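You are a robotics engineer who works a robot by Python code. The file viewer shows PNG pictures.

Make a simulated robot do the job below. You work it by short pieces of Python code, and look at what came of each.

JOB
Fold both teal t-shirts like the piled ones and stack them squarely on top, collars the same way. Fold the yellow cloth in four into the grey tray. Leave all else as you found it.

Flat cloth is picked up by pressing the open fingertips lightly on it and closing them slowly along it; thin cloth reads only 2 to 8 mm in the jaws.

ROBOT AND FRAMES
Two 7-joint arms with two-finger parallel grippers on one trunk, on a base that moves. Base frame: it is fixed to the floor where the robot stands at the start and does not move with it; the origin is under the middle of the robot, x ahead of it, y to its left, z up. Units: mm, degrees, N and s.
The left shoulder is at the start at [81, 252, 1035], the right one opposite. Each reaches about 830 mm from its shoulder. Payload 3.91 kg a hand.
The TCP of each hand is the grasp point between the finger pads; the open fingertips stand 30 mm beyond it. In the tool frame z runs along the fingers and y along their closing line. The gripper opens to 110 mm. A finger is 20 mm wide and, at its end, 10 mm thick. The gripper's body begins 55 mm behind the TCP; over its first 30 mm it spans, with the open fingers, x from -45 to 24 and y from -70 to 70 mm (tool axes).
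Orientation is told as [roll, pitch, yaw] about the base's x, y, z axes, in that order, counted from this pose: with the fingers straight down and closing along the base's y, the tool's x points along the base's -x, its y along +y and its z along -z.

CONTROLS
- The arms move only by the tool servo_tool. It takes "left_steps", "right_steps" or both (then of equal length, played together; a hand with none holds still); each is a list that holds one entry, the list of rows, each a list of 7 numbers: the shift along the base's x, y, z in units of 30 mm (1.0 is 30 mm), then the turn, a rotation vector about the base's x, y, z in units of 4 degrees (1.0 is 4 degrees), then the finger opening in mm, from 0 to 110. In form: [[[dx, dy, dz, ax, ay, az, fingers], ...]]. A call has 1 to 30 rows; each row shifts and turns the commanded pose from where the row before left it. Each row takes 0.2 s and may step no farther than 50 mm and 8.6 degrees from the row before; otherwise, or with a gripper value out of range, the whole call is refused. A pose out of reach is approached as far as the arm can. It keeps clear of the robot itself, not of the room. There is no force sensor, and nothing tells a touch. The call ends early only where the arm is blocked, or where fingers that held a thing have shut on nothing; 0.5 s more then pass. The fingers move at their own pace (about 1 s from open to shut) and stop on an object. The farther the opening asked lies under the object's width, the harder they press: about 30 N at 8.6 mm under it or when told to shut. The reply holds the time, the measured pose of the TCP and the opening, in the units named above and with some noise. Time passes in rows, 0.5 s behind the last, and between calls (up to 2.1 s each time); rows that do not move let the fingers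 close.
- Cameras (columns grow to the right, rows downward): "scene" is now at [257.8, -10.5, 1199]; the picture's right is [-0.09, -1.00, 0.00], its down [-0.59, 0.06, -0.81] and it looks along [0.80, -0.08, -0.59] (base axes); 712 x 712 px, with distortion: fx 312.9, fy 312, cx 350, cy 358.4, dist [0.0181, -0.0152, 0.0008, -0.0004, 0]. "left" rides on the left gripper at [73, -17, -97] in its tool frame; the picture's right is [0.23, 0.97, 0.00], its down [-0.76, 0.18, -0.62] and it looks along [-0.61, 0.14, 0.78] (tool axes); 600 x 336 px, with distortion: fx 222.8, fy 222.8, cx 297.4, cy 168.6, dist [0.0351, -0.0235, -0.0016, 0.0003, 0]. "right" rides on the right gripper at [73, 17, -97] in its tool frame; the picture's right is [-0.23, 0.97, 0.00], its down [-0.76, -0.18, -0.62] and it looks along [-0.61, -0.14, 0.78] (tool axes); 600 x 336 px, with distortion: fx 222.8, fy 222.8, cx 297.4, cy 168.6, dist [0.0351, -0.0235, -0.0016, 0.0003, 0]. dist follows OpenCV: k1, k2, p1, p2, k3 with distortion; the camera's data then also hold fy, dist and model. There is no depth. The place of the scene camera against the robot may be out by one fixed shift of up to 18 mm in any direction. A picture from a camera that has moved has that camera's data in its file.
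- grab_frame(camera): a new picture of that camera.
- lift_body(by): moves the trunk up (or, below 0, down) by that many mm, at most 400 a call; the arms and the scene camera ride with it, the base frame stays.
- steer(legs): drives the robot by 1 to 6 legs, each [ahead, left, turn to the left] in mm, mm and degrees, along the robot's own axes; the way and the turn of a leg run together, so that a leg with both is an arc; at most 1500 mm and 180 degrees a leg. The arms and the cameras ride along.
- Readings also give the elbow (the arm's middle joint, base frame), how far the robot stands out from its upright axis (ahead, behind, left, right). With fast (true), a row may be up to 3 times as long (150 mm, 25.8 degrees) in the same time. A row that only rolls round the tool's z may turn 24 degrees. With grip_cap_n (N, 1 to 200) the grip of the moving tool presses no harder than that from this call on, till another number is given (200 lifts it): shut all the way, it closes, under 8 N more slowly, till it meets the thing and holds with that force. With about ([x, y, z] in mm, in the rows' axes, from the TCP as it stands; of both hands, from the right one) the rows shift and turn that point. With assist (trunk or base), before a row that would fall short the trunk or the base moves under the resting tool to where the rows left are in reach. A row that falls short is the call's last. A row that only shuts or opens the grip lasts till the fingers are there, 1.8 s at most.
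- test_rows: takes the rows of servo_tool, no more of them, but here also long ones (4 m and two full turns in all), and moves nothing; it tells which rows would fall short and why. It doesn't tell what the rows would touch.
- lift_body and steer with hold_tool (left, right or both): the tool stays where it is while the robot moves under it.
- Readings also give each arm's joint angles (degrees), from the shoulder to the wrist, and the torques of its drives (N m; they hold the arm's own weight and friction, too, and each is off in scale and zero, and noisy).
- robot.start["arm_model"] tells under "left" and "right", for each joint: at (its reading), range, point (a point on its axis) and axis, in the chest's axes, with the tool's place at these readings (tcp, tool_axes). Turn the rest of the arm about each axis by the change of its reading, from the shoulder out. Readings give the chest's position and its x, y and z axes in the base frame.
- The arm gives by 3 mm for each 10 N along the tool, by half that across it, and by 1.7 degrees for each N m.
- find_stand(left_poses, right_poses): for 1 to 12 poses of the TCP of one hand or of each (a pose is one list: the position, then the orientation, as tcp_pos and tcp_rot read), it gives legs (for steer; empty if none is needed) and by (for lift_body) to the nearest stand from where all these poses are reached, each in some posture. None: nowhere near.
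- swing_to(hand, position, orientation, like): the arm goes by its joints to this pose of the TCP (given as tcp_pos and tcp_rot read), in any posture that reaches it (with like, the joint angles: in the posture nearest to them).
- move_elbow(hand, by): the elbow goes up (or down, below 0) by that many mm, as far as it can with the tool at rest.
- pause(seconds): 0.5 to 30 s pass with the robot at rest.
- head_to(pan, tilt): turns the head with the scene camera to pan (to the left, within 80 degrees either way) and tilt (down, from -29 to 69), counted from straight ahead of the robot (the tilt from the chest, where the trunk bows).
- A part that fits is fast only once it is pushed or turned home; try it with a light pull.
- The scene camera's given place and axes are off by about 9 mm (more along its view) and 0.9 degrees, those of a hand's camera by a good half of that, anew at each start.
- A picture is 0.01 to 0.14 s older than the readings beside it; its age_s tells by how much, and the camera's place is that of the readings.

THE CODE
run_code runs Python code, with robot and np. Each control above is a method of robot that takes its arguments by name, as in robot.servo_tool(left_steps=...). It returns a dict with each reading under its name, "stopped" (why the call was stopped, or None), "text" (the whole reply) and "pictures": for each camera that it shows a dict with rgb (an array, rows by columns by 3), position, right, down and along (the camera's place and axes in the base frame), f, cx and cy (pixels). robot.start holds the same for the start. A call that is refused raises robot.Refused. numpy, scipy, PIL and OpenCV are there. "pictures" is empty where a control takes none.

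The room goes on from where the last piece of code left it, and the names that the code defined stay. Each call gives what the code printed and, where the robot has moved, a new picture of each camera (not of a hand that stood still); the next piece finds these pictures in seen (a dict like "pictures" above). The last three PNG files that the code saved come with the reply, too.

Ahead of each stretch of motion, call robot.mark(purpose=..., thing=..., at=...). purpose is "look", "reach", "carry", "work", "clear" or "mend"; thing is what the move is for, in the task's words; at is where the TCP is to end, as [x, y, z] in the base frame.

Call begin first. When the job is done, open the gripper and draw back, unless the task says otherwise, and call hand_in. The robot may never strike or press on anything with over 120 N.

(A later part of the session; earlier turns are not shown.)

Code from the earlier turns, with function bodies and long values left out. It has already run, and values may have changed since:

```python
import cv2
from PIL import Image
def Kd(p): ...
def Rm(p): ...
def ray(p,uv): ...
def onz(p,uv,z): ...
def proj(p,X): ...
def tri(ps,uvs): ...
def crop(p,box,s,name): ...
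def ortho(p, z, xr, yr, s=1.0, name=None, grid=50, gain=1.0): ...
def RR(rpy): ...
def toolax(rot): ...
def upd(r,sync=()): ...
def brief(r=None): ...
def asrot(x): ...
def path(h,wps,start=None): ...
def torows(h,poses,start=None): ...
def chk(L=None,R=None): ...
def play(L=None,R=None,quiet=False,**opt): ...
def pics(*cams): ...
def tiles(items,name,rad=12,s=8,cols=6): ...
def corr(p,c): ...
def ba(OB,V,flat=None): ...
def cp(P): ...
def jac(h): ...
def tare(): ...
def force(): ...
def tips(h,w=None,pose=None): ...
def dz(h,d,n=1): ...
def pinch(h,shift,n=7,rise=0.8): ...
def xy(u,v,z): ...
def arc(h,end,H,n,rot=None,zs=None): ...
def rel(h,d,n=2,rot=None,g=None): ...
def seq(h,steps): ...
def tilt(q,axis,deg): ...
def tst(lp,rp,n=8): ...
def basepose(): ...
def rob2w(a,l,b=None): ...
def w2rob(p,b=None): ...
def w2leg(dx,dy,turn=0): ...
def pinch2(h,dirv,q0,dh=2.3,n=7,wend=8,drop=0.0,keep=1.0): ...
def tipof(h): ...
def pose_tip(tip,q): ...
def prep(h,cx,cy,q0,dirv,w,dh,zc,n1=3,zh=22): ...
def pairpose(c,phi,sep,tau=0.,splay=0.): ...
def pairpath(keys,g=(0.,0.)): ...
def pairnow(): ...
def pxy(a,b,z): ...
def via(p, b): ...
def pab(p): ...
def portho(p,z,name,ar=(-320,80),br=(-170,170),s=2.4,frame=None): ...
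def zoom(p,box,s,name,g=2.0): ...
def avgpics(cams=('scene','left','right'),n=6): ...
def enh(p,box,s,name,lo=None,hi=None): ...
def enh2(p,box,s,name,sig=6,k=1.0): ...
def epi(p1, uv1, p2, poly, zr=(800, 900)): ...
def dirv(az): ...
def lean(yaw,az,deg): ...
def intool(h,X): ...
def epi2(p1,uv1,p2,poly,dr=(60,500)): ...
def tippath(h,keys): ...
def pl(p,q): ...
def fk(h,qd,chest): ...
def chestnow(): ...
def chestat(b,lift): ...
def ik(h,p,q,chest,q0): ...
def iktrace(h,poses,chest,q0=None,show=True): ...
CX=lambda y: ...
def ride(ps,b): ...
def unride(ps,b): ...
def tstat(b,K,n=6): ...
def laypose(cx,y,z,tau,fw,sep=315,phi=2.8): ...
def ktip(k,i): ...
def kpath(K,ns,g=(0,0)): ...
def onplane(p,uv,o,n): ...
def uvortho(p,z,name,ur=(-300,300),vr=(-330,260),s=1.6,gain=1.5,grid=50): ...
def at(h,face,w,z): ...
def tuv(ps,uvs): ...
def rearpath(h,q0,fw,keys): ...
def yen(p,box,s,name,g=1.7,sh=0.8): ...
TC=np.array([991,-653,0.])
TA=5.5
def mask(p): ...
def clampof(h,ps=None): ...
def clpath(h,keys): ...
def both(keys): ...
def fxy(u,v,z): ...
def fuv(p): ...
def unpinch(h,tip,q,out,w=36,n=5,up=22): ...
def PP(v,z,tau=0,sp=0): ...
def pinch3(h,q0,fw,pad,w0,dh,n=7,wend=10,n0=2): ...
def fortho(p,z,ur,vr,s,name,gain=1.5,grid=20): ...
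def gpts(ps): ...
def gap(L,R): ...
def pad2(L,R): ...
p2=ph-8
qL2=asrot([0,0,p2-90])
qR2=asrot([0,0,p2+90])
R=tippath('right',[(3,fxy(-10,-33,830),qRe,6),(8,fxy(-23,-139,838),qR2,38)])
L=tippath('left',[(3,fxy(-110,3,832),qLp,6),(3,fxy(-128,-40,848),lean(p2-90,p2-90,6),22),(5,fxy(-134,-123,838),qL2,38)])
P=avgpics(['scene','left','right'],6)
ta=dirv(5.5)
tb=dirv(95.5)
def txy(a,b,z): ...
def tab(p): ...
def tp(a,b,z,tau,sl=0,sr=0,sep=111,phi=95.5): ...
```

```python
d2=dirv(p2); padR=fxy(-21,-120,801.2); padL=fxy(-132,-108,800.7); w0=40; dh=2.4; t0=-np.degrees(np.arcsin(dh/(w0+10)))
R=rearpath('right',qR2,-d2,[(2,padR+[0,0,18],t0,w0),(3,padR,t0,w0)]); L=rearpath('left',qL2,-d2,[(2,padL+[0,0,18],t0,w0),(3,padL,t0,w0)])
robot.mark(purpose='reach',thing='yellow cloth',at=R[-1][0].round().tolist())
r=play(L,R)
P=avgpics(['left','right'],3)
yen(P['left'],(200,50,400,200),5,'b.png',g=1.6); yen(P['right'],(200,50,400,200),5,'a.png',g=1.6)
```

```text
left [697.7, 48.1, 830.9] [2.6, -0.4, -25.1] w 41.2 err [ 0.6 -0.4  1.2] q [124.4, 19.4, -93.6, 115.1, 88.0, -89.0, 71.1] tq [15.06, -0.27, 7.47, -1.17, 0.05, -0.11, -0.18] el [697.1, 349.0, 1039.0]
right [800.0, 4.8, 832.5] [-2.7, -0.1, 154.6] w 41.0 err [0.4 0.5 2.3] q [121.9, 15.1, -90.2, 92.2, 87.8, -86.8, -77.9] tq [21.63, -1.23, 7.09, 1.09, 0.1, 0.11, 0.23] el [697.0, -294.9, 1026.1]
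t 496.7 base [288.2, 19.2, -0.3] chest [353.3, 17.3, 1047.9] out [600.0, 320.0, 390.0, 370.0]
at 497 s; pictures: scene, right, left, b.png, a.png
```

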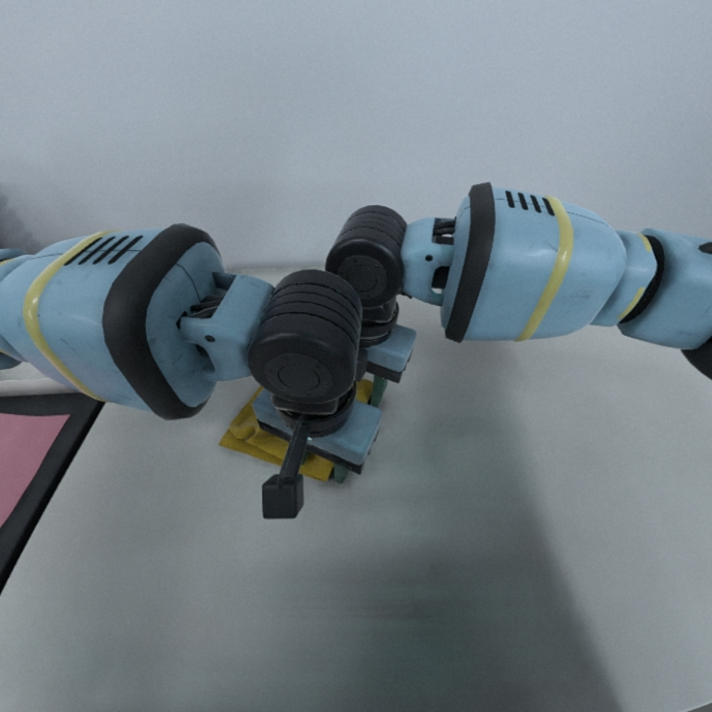

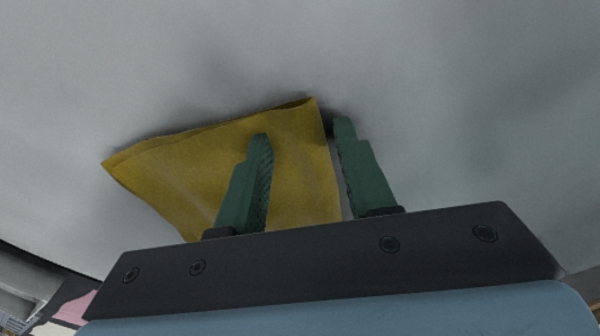

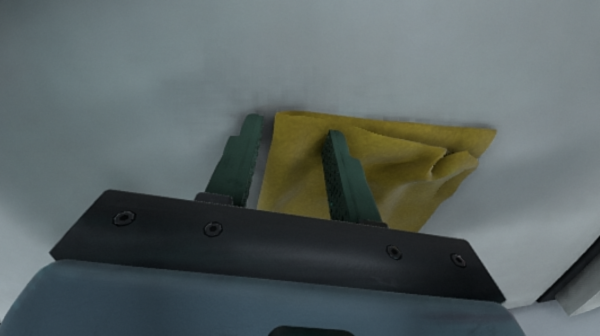

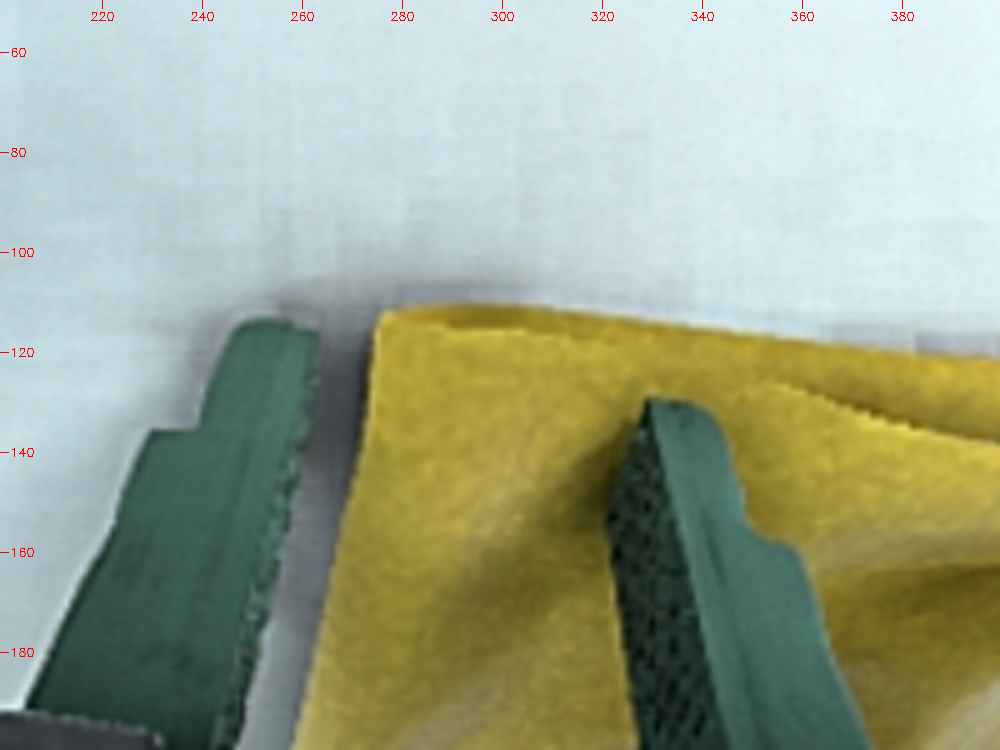

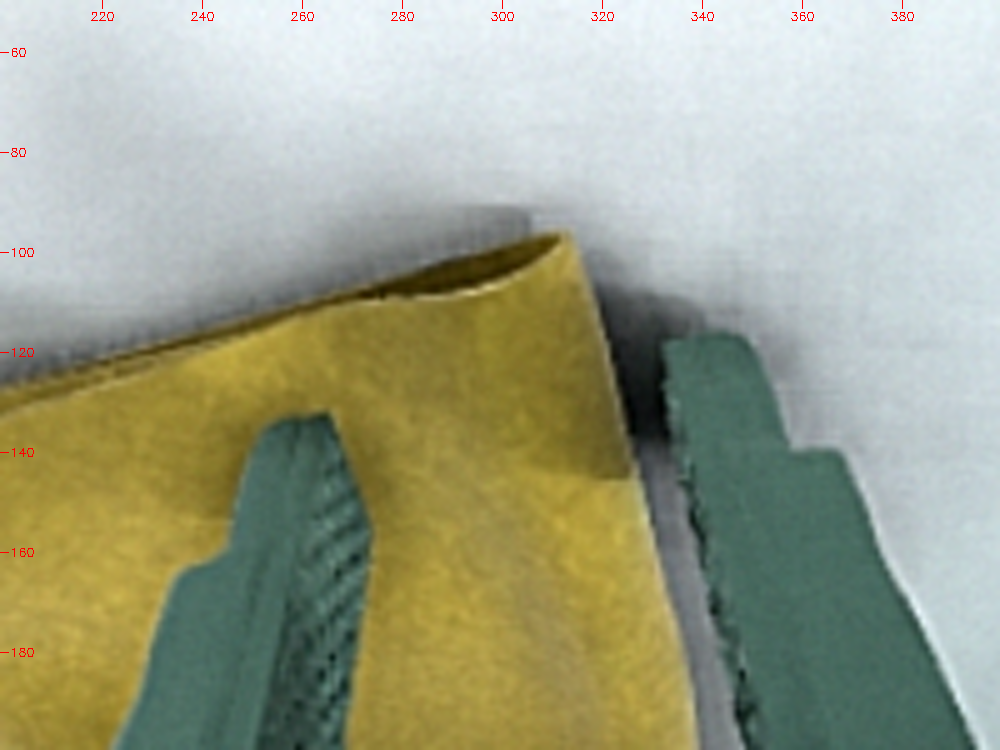

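```python
R=pinch3('right',qR2,-d2,padR+[0,0,-0.3],40,1.6,n=7,wend=12,n0=1); L=pinch3('left',qL2,-d2,padL+[0,0,-1.0],40,1.3,n=7,wend=12,n0=1)
r=play(L,R)
P=avgpics(['left','right'],3)
yen(P['left'],(200,50,400,200),5,'b.png',g=1.6); yen(P['right'],(200,50,400,200),5,'a.png',g=1.6)
```

```text
left [705.8, 62.7, 832.0] [3.4, -0.5, -25.2] w 7.6 err [ 1.7 -0.9  2.1] q [124.7, 21.6, -93.7, 115.5, 87.7, -89.6, 69.3] tq [14.08, -0.13, 6.16, -0.43, 0.55, -0.42, -0.23] el [693.1, 362.0, 1039.8]
right [805.7, 19.7, 832.9] [-4.2, -0.2, 154.8] w 9.3 err [-0.8  0.6  1.9] q [122.4, 13.3, -90.8, 90.0, 88.0, -84.7, -78.4] tq [21.84, -0.45, 6.81, -0.3, -0.62, 0.13, 0.19] el [699.1, -284.0, 1029.0]
t 499.4 base [288.2, 19.2, -0.3] chest [353.1, 17.1, 1047.9] out [600.0, 320.0, 400.0, 360.0]
at 499 s; pictures: scene, right, left, b.png, a.png
```

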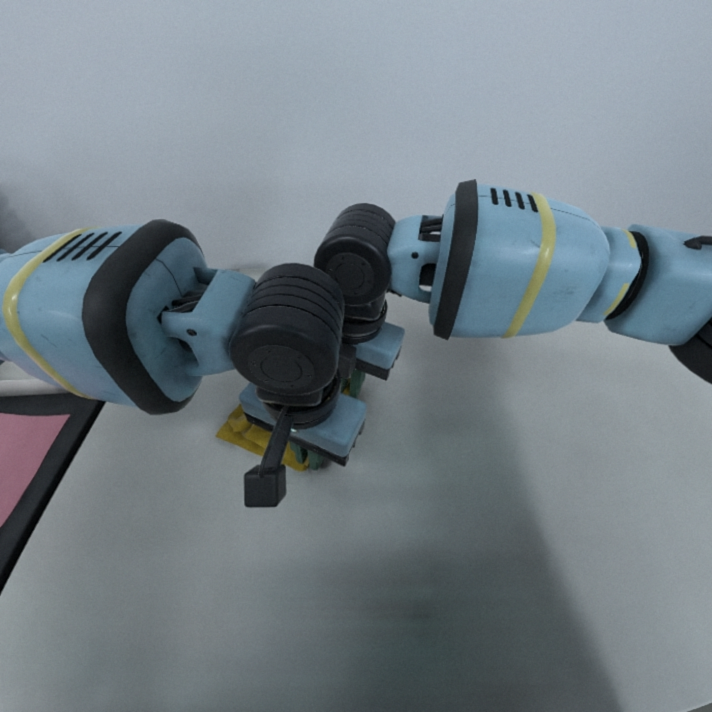

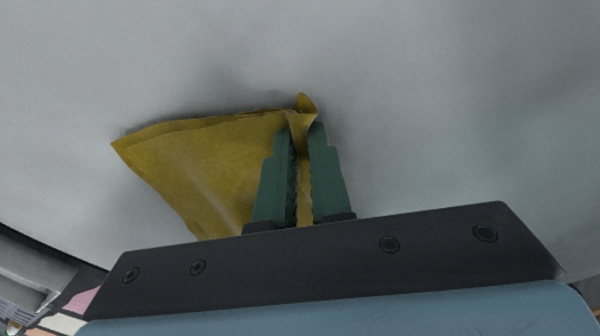

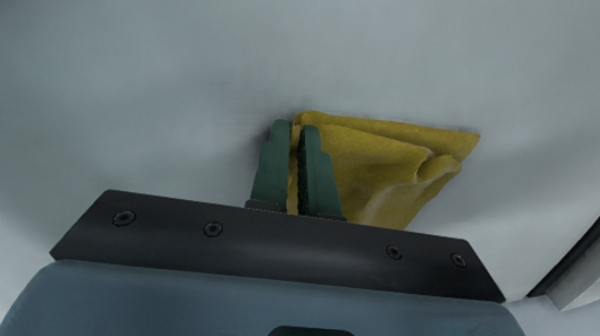

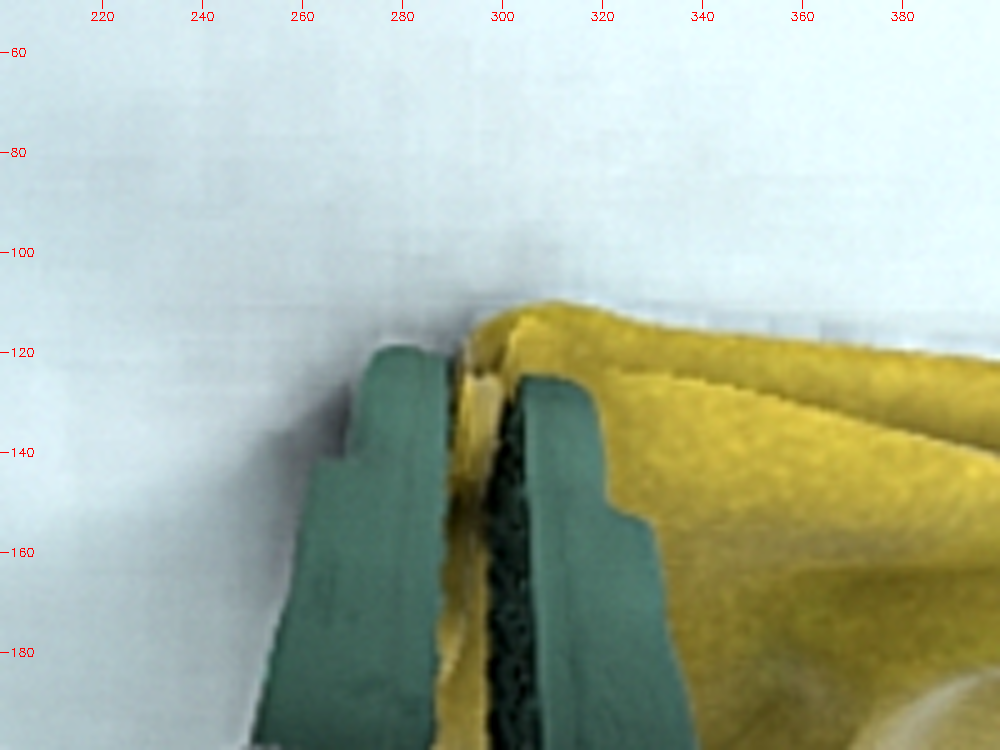

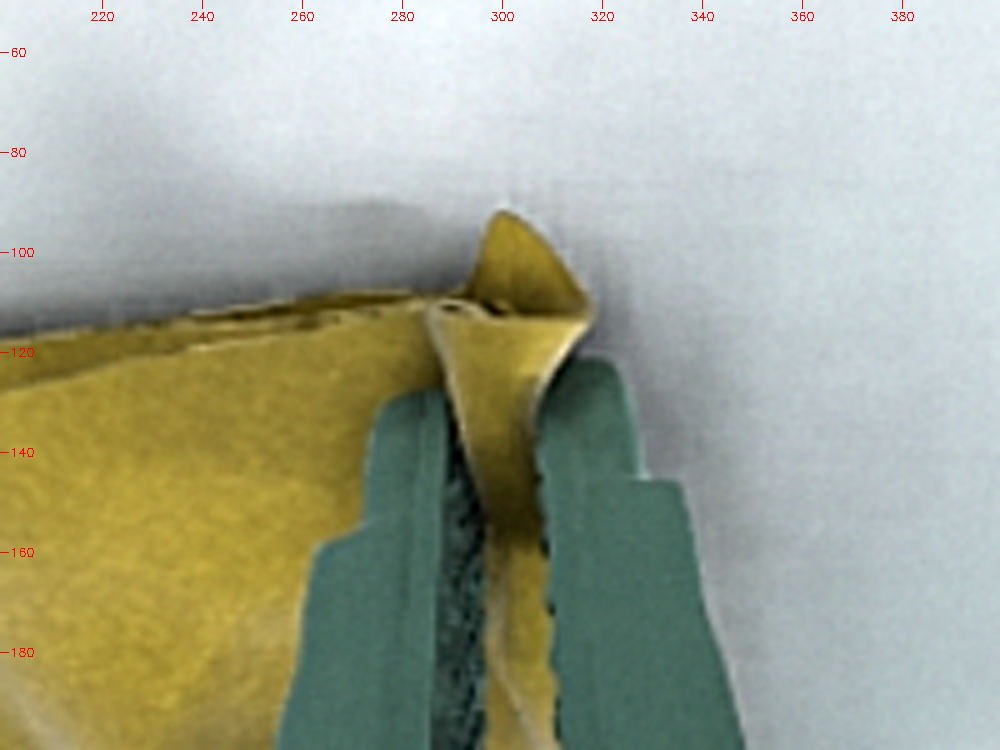

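```python
c,phi0,sep=pairnow(); print(c,phi0,sep)
stand=(316,-319,-22)
Kc=[unride(k,stand) for k in tp(-55,10,1015,32,6)]
cc=(ktip(Kc,0)+ktip(Kc,1))/2; print(cc)
o=dirv(phi0-90)
K=[pairpose(c+o*8+[0,0,28],phi0,sep-1,0,0),pairpose(c+o*45+[0,0,95],phi0-3,sep-1,6,0),pairpose(c+o*85+[0,0,165],phi0-12,sep-1,16,0),pairpose((c+o*85+cc)/2*[1,1,0]+[0,0,1002],phi0-26,sep-1,25,0),Kc]
L,R=kpath(K,[3,4,4,4,4]); print([round(np.linalg.norm(a[0]+30*toolax(a[1])[:,2]-b[0]-30*toolax(b[1])[:,2])) for a,b in zip(L,R)]); print(gap(L,R)); chk(L,R)
```

```text
[756.17424126  43.10286569 800.50454545] 156.7068702613978 111.64693709562535
[ 985.37102291  -57.79743999 1015.        ]
[111, 111, 111, 110, 111, 111, 111, 111, 112, 112, 111, 109, 109, 110, 111, 111, 111, 111, 111]
[15, 15, 15, 14, 15, 15, 15, 15, 16, 16, 15, 13, 13, 14, 15, 19, 23, 28, 30]
left 19 max step 41.699999999999996 max turn 4.64
right 19 max step 42.9 max turn 4.16
every row is in reach
at 499 s; pictures: scene
```

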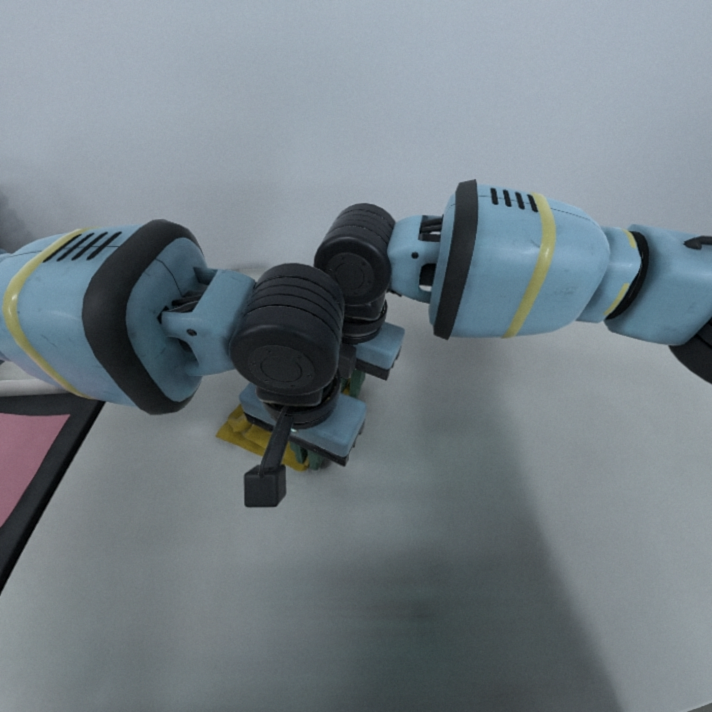

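```python
L,R=kpath(K,[3,4,4,5,5])
robot.mark(purpose='carry',thing='yellow cloth',at=tp(-42,6,810,12,6)[1][0].round().tolist())
r=play(L,R)
P=avgpics(['scene','left','right'],4)
u=proj(P['scene'],cc)[0].round().astype(int); print(u)
yen(P['scene'],(u[0]-90,u[1]-50,u[0]+90,u[1]+120),5.5,'a.png',g=1.5)
```

```text
left [945.0, -12.5, 1040.8] [32.3, -5.3, -66.0] w 4.0 err [0.5 0.4 0.5] q [145.8, -3.9, -95.6, 57.6, 80.5, -88.4, -3.8] tq [20.11, 3.9, 5.43, -4.04, -0.68, -0.25, -0.22] el [678.9, 215.1, 1157.9]
right [997.0, -113.4, 1041.0] [-32.1, 0.0, 117.3] w 9.0 err [0.4 1.  0.6] q [134.3, 23.2, -77.7, 66.4, 83.5, -78.1, -73.7] tq [26.89, 0.06, 7.0, 0.02, -0.49, 0.34, 0.22] el [679.1, -340.8, 1101.1]
t 504.2 base [288.2, 19.2, -0.3] chest [353.7, 17.9, 1047.5] out [740.0, 320.0, 310.0, 430.0]
[404 189]
at 505 s; pictures: scene, right, left, a.png
```

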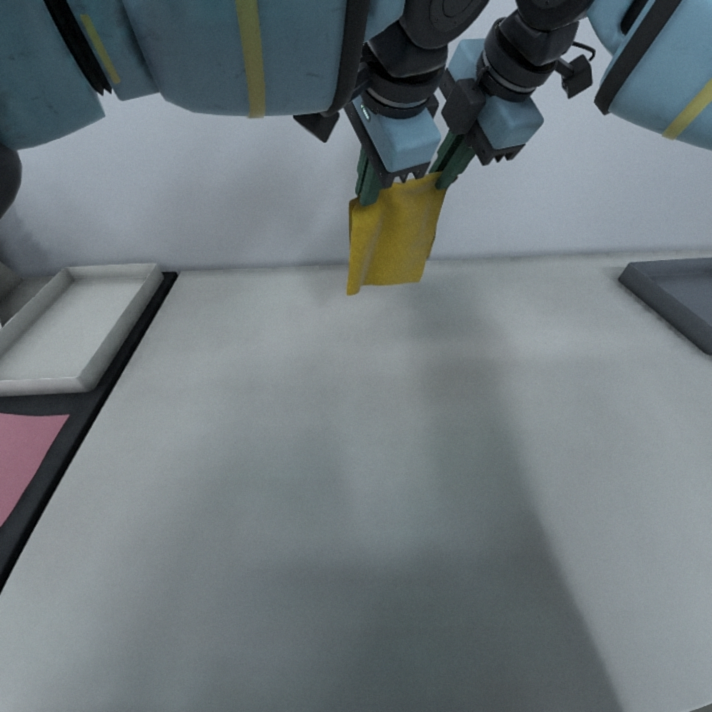

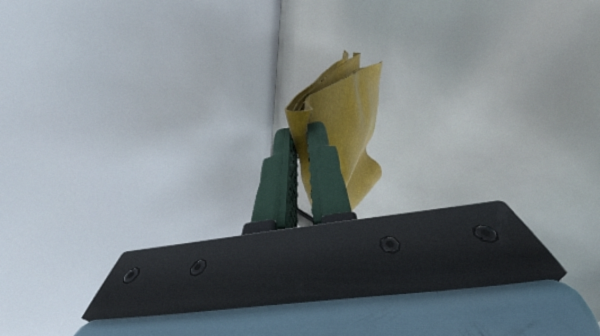

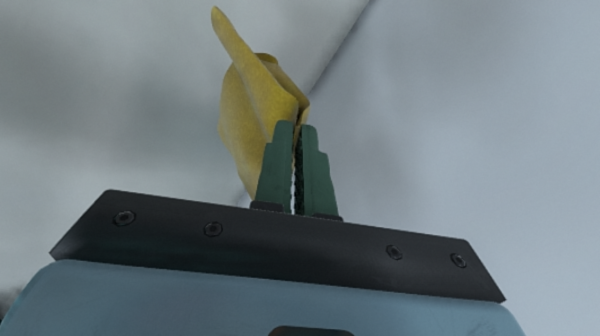

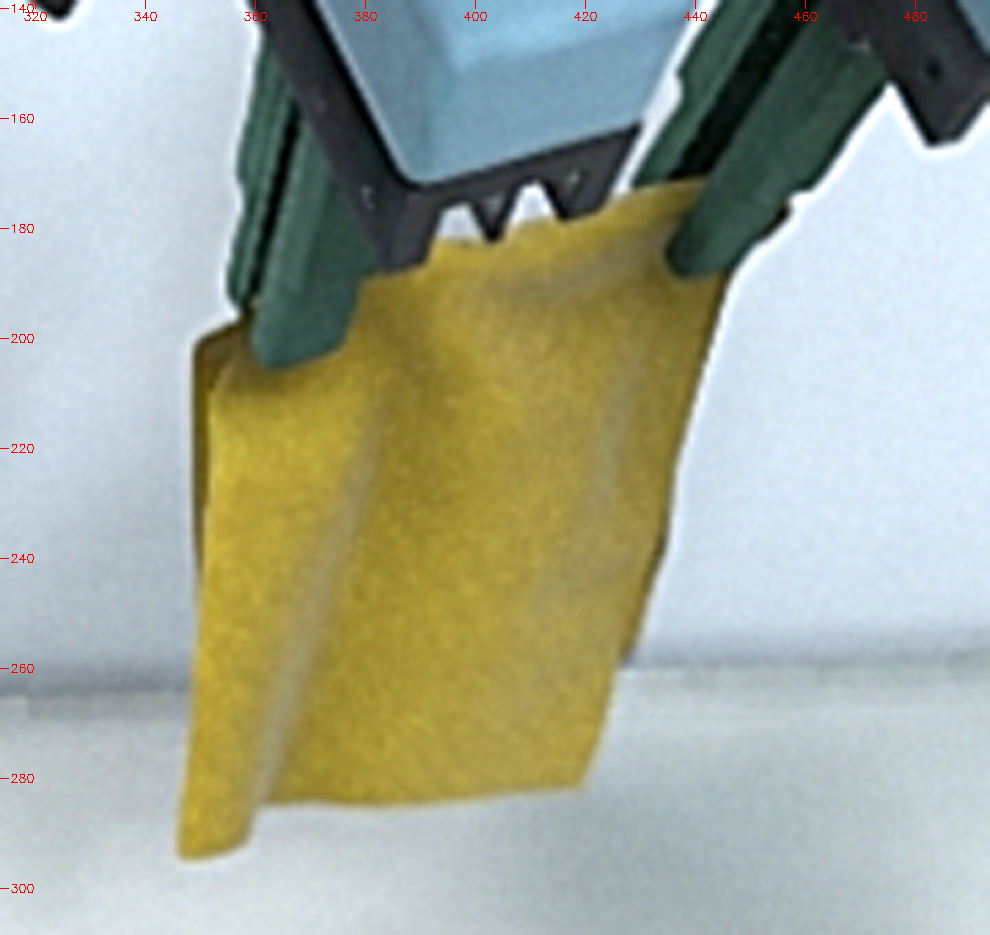

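```python
yen(P['right'],(270,30,400,220),5,'a.png',g=1.5); yen(P['left'],(190,0,330,210),4.6,'b.png',g=1.5)
c,phi1,sep=pairnow(); o=dirv(phi1-90); d=dirv(phi1)
for nm,cam,a,b in[('lowL','left',(346,294),(216,8)),('lowR','right',(419,282),(381,63)),('topR','right',(428,259),(345,51)),('topR2','right',(428,259),(358,54))]:
    X,e=tri([P['scene'],P[cam]],[a,b]); print(nm,np.round([(X-c)@o,(X-c)@d,X[2]-c[2]],1),np.round(e,1))
```

```text
lowL [  -7.4   91.5 -132.1] [1.9 1.9]
lowR [  -5.4  -47.5 -154.8] [1.9 1.9]
topR [  16.2  -72.8 -125.3] [6.3 6.3]
topR2 [   5.6  -67.7 -121.6] [2.4 2.4]
at 505 s; pictures: a.png, b.png
```

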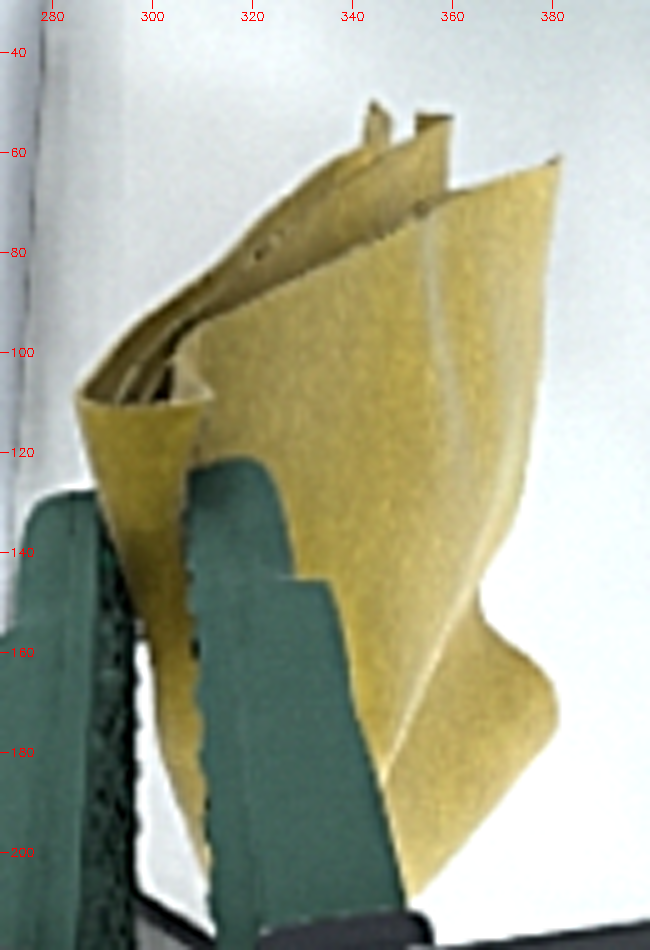

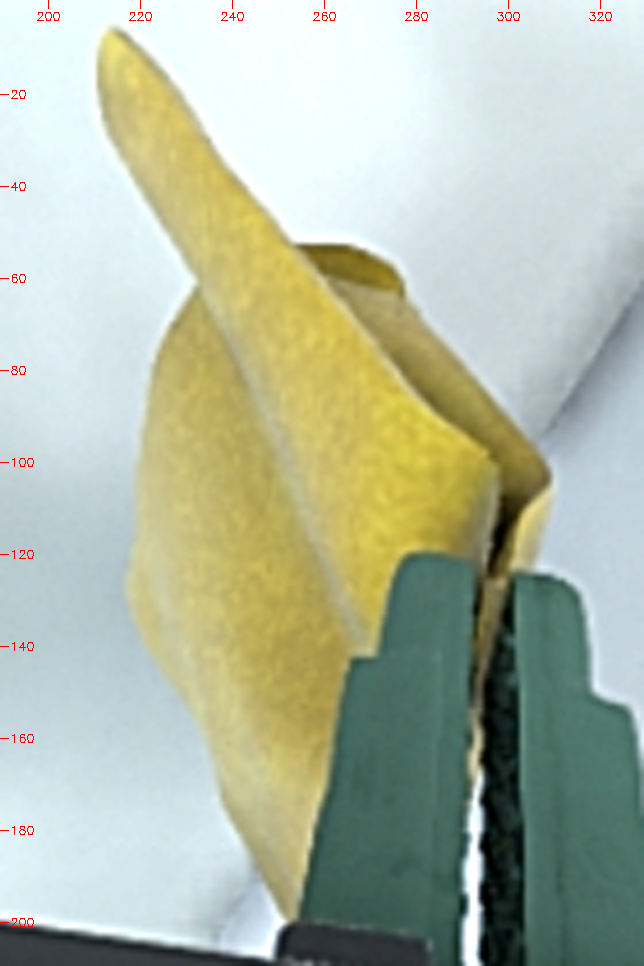

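```python
b0,h0=basepose(); print(b0,h0)
leg=w2leg(stand[0]-b0[0],stand[1]-b0[1],stand[2]-h0); print(leg)
robot.mark(purpose='carry',thing='yellow cloth',at=tp(-55,10,1015,32,6)[1][0].round().tolist())
r=robot.steer(legs=[leg]); upd(r,('left','right')); brief(r)
P=avgpics(['scene','left','right'],6)
print(tab(tipof('left')),tab(tipof('right')),pairnow())
```

```text
[288.2  19.2] -0.3
[93.23199665759066, -328.3995539013465, -21.7]
left [911.0, -596.4, 1040.4] [32.3, -5.3, -87.9] w 4.0 err [0. 0. 0.] q [145.8, -3.9, -95.6, 57.6, 80.5, -88.4, -3.7] tq [19.6, 2.65, 6.02, -3.68, -0.54, -0.21, -0.29] el [748.8, -286.1, 1157.0]
right [921.3, -709.3, 1040.9] [-32.1, 0.0, 95.3] w 9.0 err [0. 0. 0.] q [134.3, 23.2, -77.7, 66.4, 83.5, -78.1, -73.7] tq [26.43, -0.77, 7.24, 0.1, -0.31, 0.48, 0.21] el [541.1, -801.2, 1101.1]
t 509.0 base [314.1, -320.4, -22.3] chest [373.9, -346.8, 1047.4] out [740.0, 320.0, 310.0, 430.0]
[ -58.3   60.7 1015.2] [ -58.8  -49.4 1015.5] (array([ 932.13971812, -652.99037966, 1015.31844992]), np.float64(95.24509441614579), np.float64(110.13526774128306))
at 509 s; pictures: scene, right, left
```

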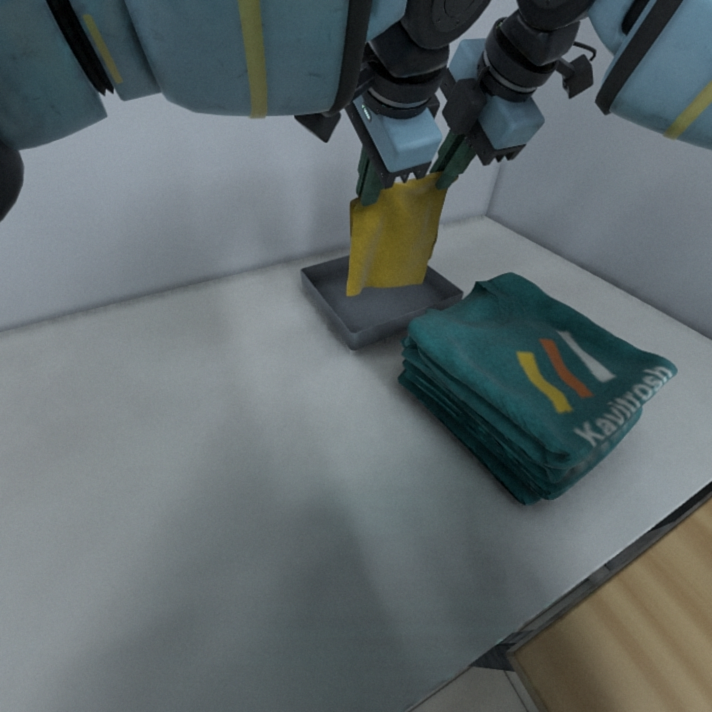

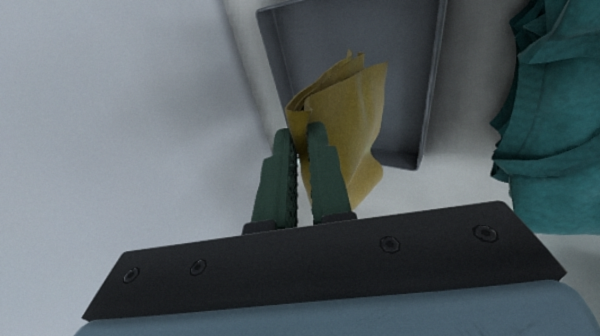

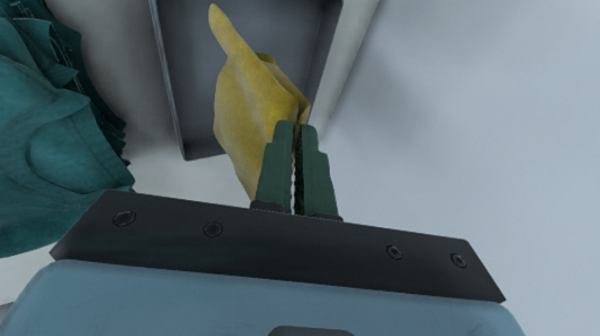

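```python
def ovl(p,name,box,s,g=1.5):
    im=np.clip(p['rgb'].astype(float)*g,0,255).astype(np.uint8); x0,y0,x1,y1=box
    im=cv2.resize(im[y0:y1,x0:x1],None,fx=s,fy=s,interpolation=cv2.INTER_CUBIC)
    for h,z,col in[(109,840,(255,0,0)),(100,804,(0,255,0))]:
        pts=[txy(a,b,z) for (a0,b0),(a1,b1) in zip([(-h,-h),(h,-h),(h,h),(-h,h)],[(h,-h),(h,h),(-h,h),(-h,-h)]) for a,b in zip(np.linspace(a0,a1,9),np.linspace(b0,b1,9))]
        for u in proj(p,pts): cv2.circle(im,(int((u[0]-x0+.5)*s),int((u[1]-y0+.5)*s)),2,col,-1)
    Image.fromarray(im).save(name)
ovl(P['right'],'a.png',(230,0,560,230),3.5); ovl(P['left'],'b.png',(70,0,400,230),3.5); ovl(P['scene'],'c.png',(280,220,520,400),4.8)
for uv,z in[((492,175),850),((491,125),860),((511,22),870),((508,195),930),((497,165),925)]: print(uv,z,tab(onz(P['right'],[uv],z)[0]))
for uv,z in[((135,185),930),((128,160),860),((126,125),850)]: print(uv,z,tab(onz(P['left'],[uv],z)[0]))
```

```text
(492, 175) 850 [-185.6   96.1  850. ]
(491, 125) 860 [-168.7   25.6  860. ]
(511, 22) 870 [-160.1  -66.1  870. ]
(508, 195) 930 [-186.2   49.4  930. ]
(497, 165) 925 [-173.    24.1  925. ]
(135, 185) 930 [-162.6  -44.7  930. ]
(128, 160) 860 [-169.3  -74.5  860. ]
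(126, 125) 850 [-159.6  -32.4  850. ]
at 509 s; pictures: a.png, b.png, c.png
```

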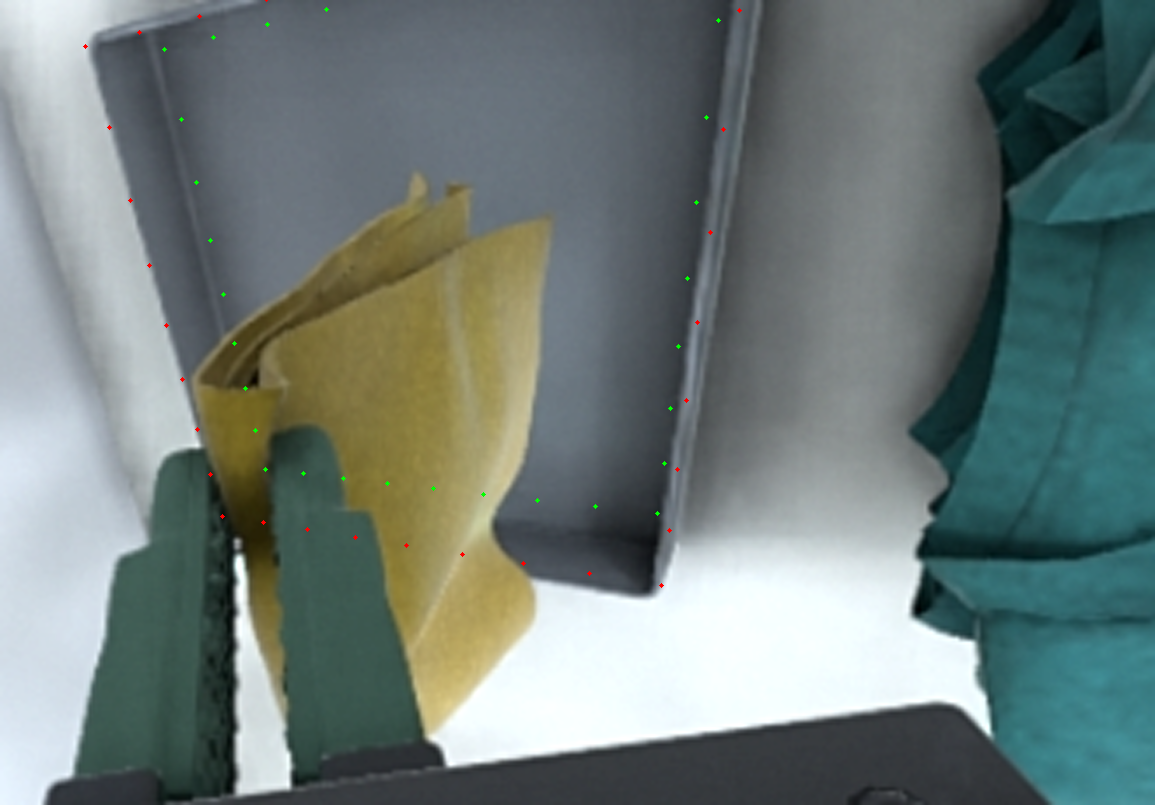

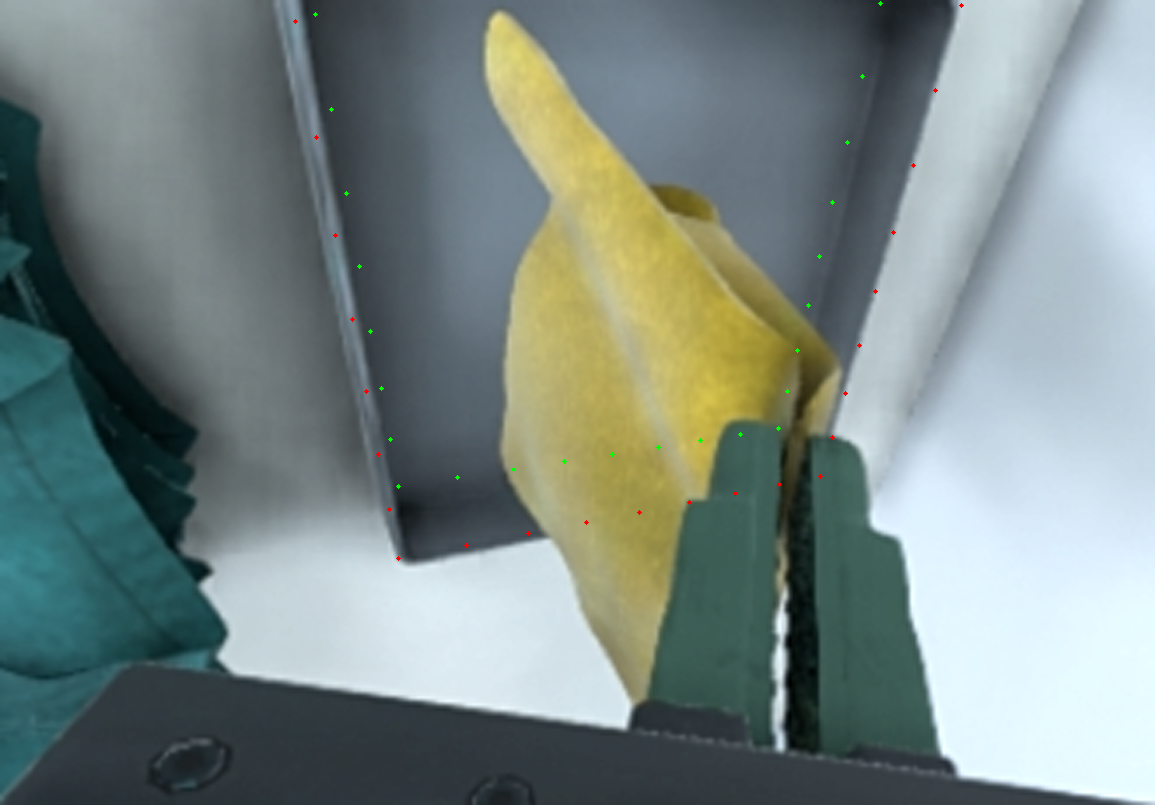

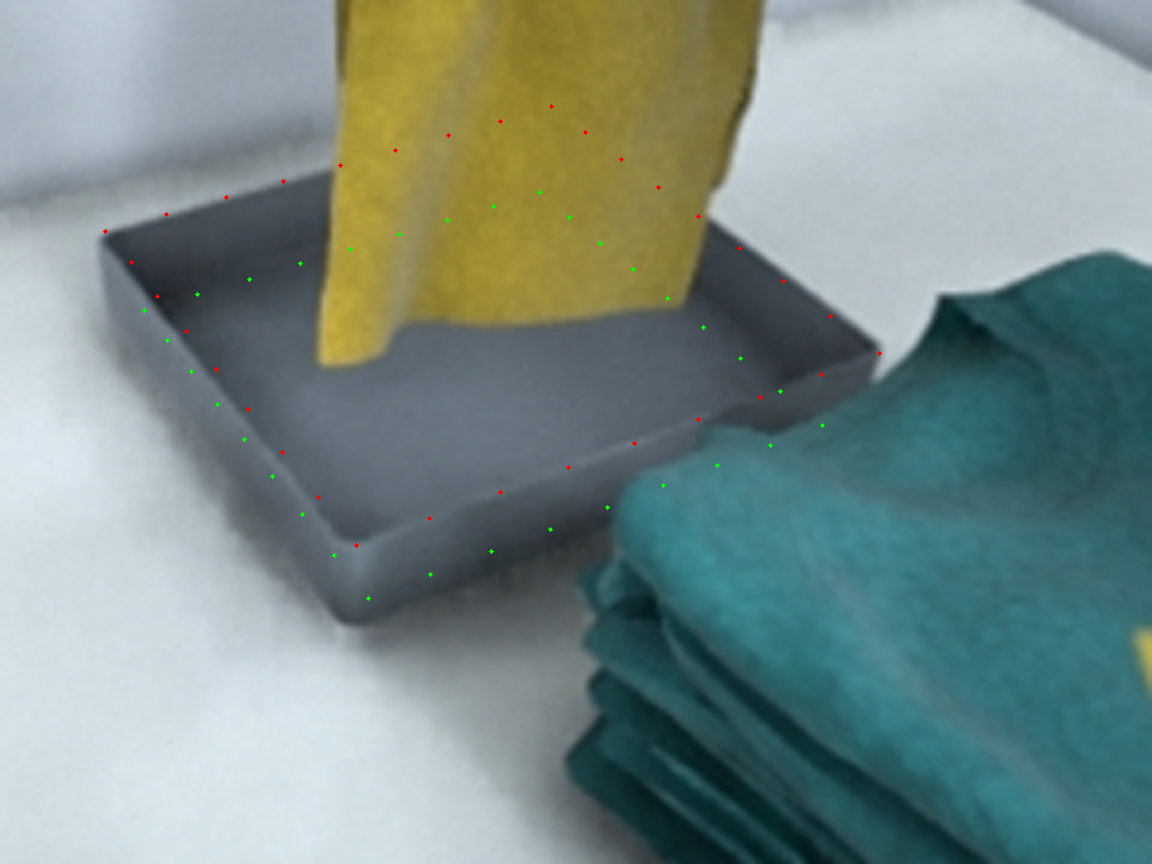

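```python
c,phi1,sep1=pairnow()
def T2(a,b,z,tau,sl=6): return tp(a,b,z,tau,sl,0,sep=110.5)
K=[T2(20,4,1005,43),T2(68,1,985,50),T2(78,0,968,51)]
L,R=kpath(K,[4,3,2]); 
K2=K+[T2(64,4,948,48),T2(62,12,925,46),T2(28,12,885,36),T2(-8,12,847,24),T2(-40,12,814,13),T2(-54,12,810,10)]
chk(*kpath(K2,[3]*9))
robot.mark(purpose='carry',thing='yellow cloth',at=T2(-42,12,810,12)[1][0].round().tolist())
r=play(L,R)
P=avgpics(['scene','left','right'],6)
yen(P['right'],(270,0,470,220),4.5,'a.png',g=1.6); yen(P['left'],(130,0,330,220),4.5,'b.png',g=1.6); yen(P['scene'],(290,160,470,350),5.5,'c.png',g=1.6)
```

```text
left 27 max step 28.5 max turn 4.0
right 27 max step 28.5 max turn 4.0
every row is in reach
left [1040.1, -589.6, 986.9] [51.2, -3.7, -89.5] w 4.0 err [0.1 0.  0.1] q [137.3, -7.2, -107.3, 41.3, 63.8, -70.2, -9.2] tq [21.46, 2.38, 4.48, -4.24, -0.81, -0.42, -0.29] el [754.3, -307.2, 1105.0]
right [1050.4, -702.1, 986.0] [-50.8, 0.0, 95.6] w 9.1 err [-0.3  0.7 -0.9] q [125.3, 5.9, -73.2, 35.2, 76.5, -50.2, -89.6] tq [30.31, 0.09, 4.92, 1.24, -0.22, 0.73, 0.18] el [600.0, -718.0, 1054.0]
t 511.7 base [314.1, -320.5, -22.3] chest [374.0, -346.9, 1047.8] out [860.0, 320.0, 310.0, 330.0]
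at 512 s; pictures: scene, right, left, a.png, b.png, c.png
```

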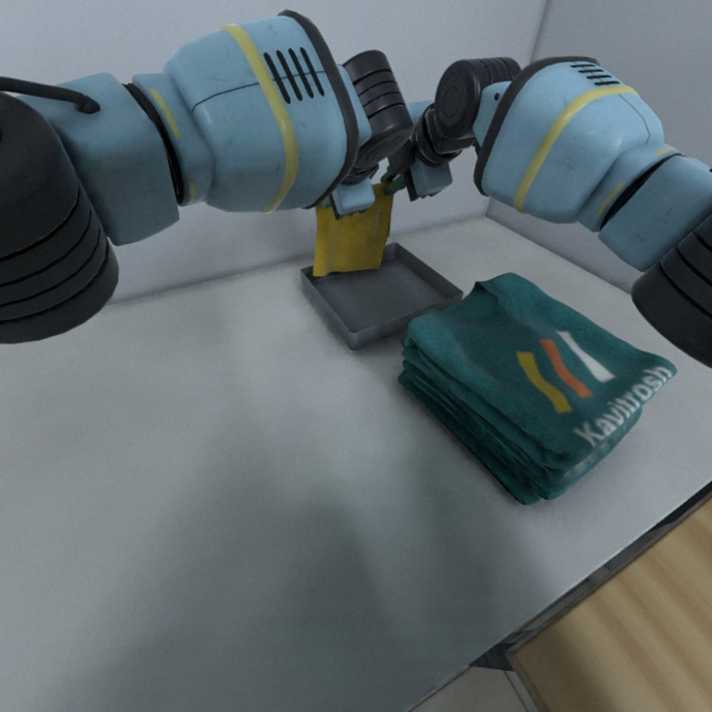

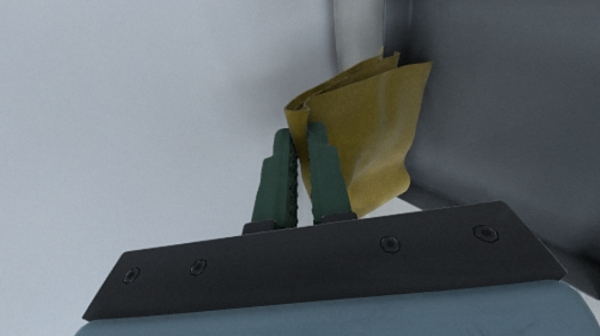

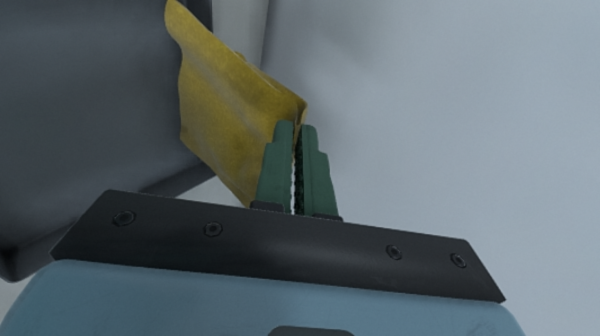

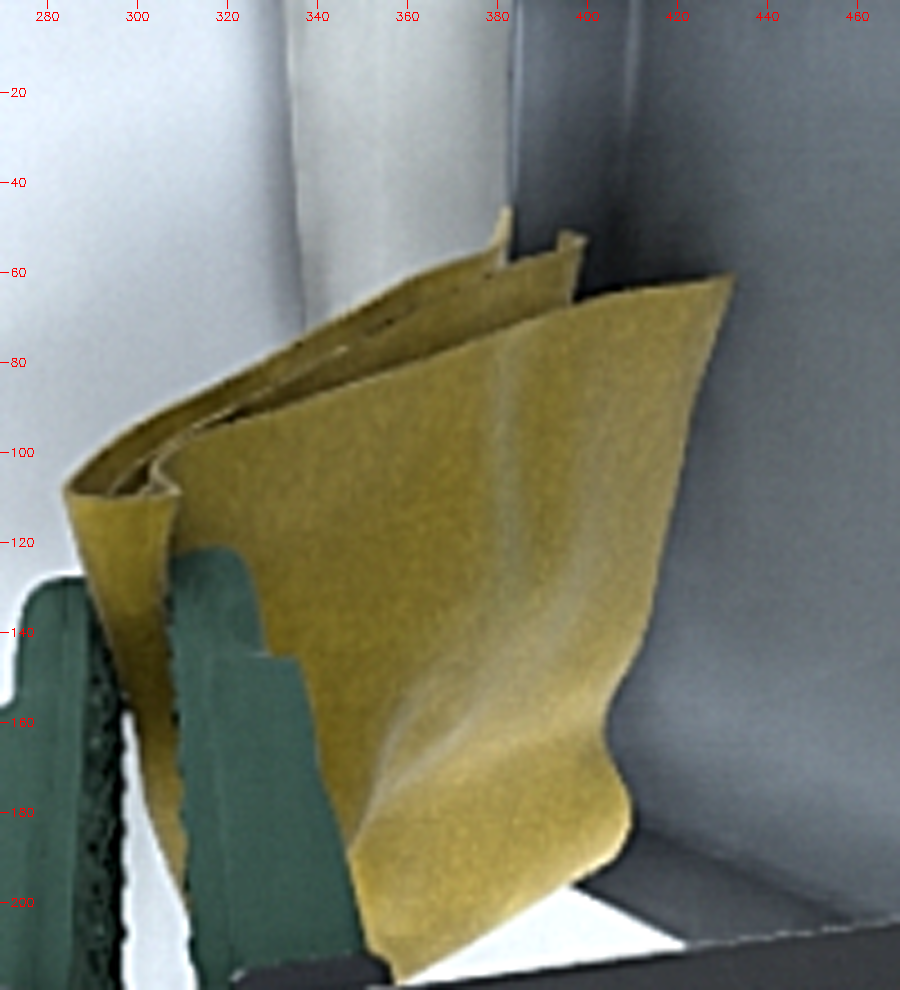

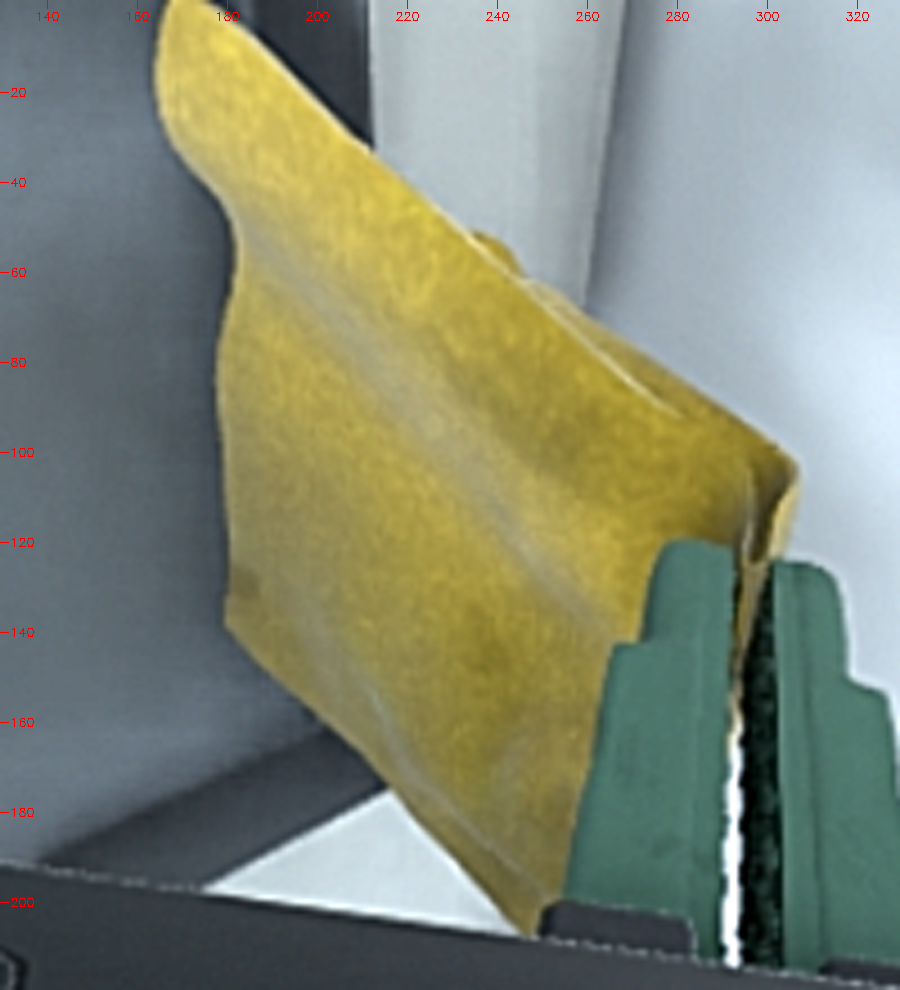

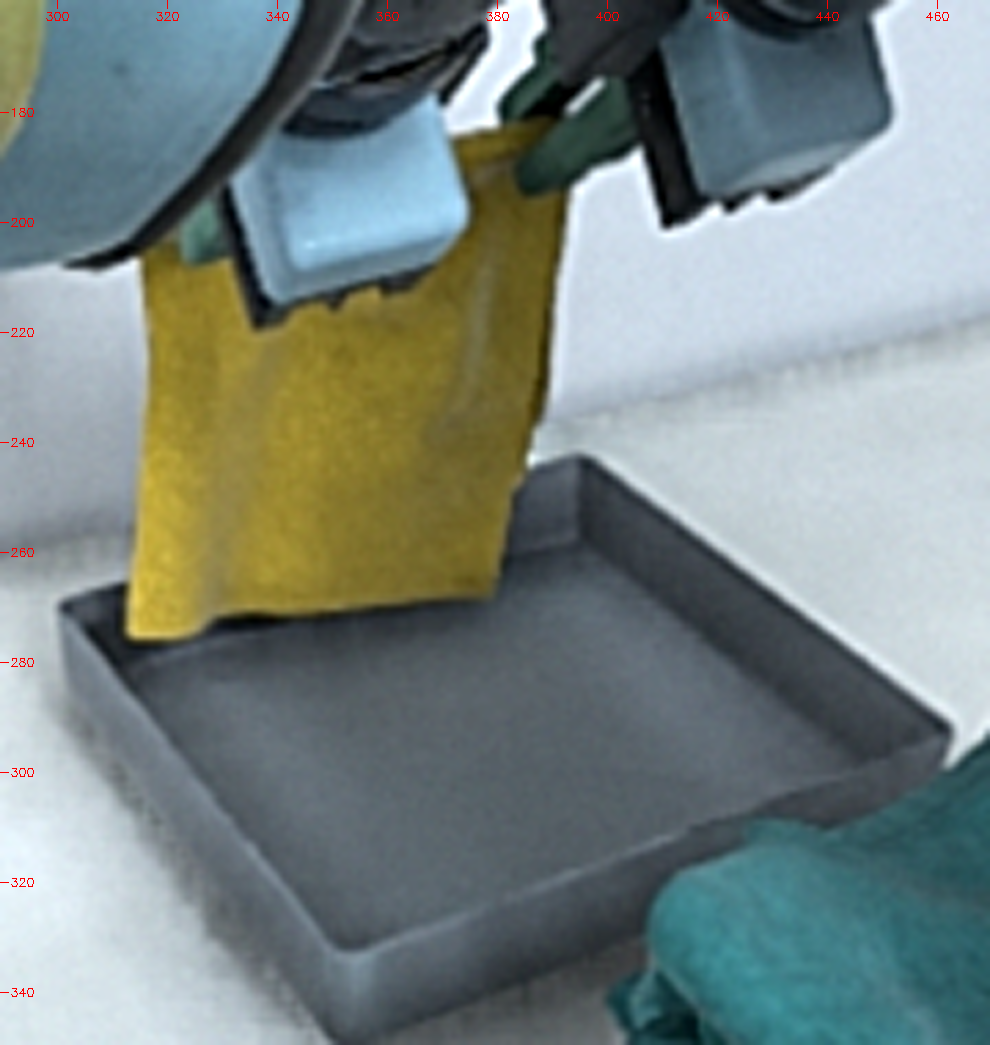

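```python
for nm,ps,uv in[('L1R',['scene','right','left'],[(379.5,268),(432.5,61),(180,138)]),('L1L',['scene','left'],[(313,275.5),(171,-3)]),('L2',['scene','right'],[(384,247),(399,53)]),('L4',['scene','right'],[(388,237),(382.5,46)])]:
    X,e=tri([P[k] for k in ps],uv); print(nm,tab(X),np.round(e,1))
```

```text
L1R [ 73.1 -48.8 814.2] [2.2 1.2 1.5]
L1L [ 77.7  97.  836.4] [1.3 1.3]
L2 [ 84.2 -65.7 850.6] [0.1 0.1]
L4 [ 87.7 -76.2 868. ] [0.1 0.1]
at 512 s; pictures: none, as the robot has not moved
```

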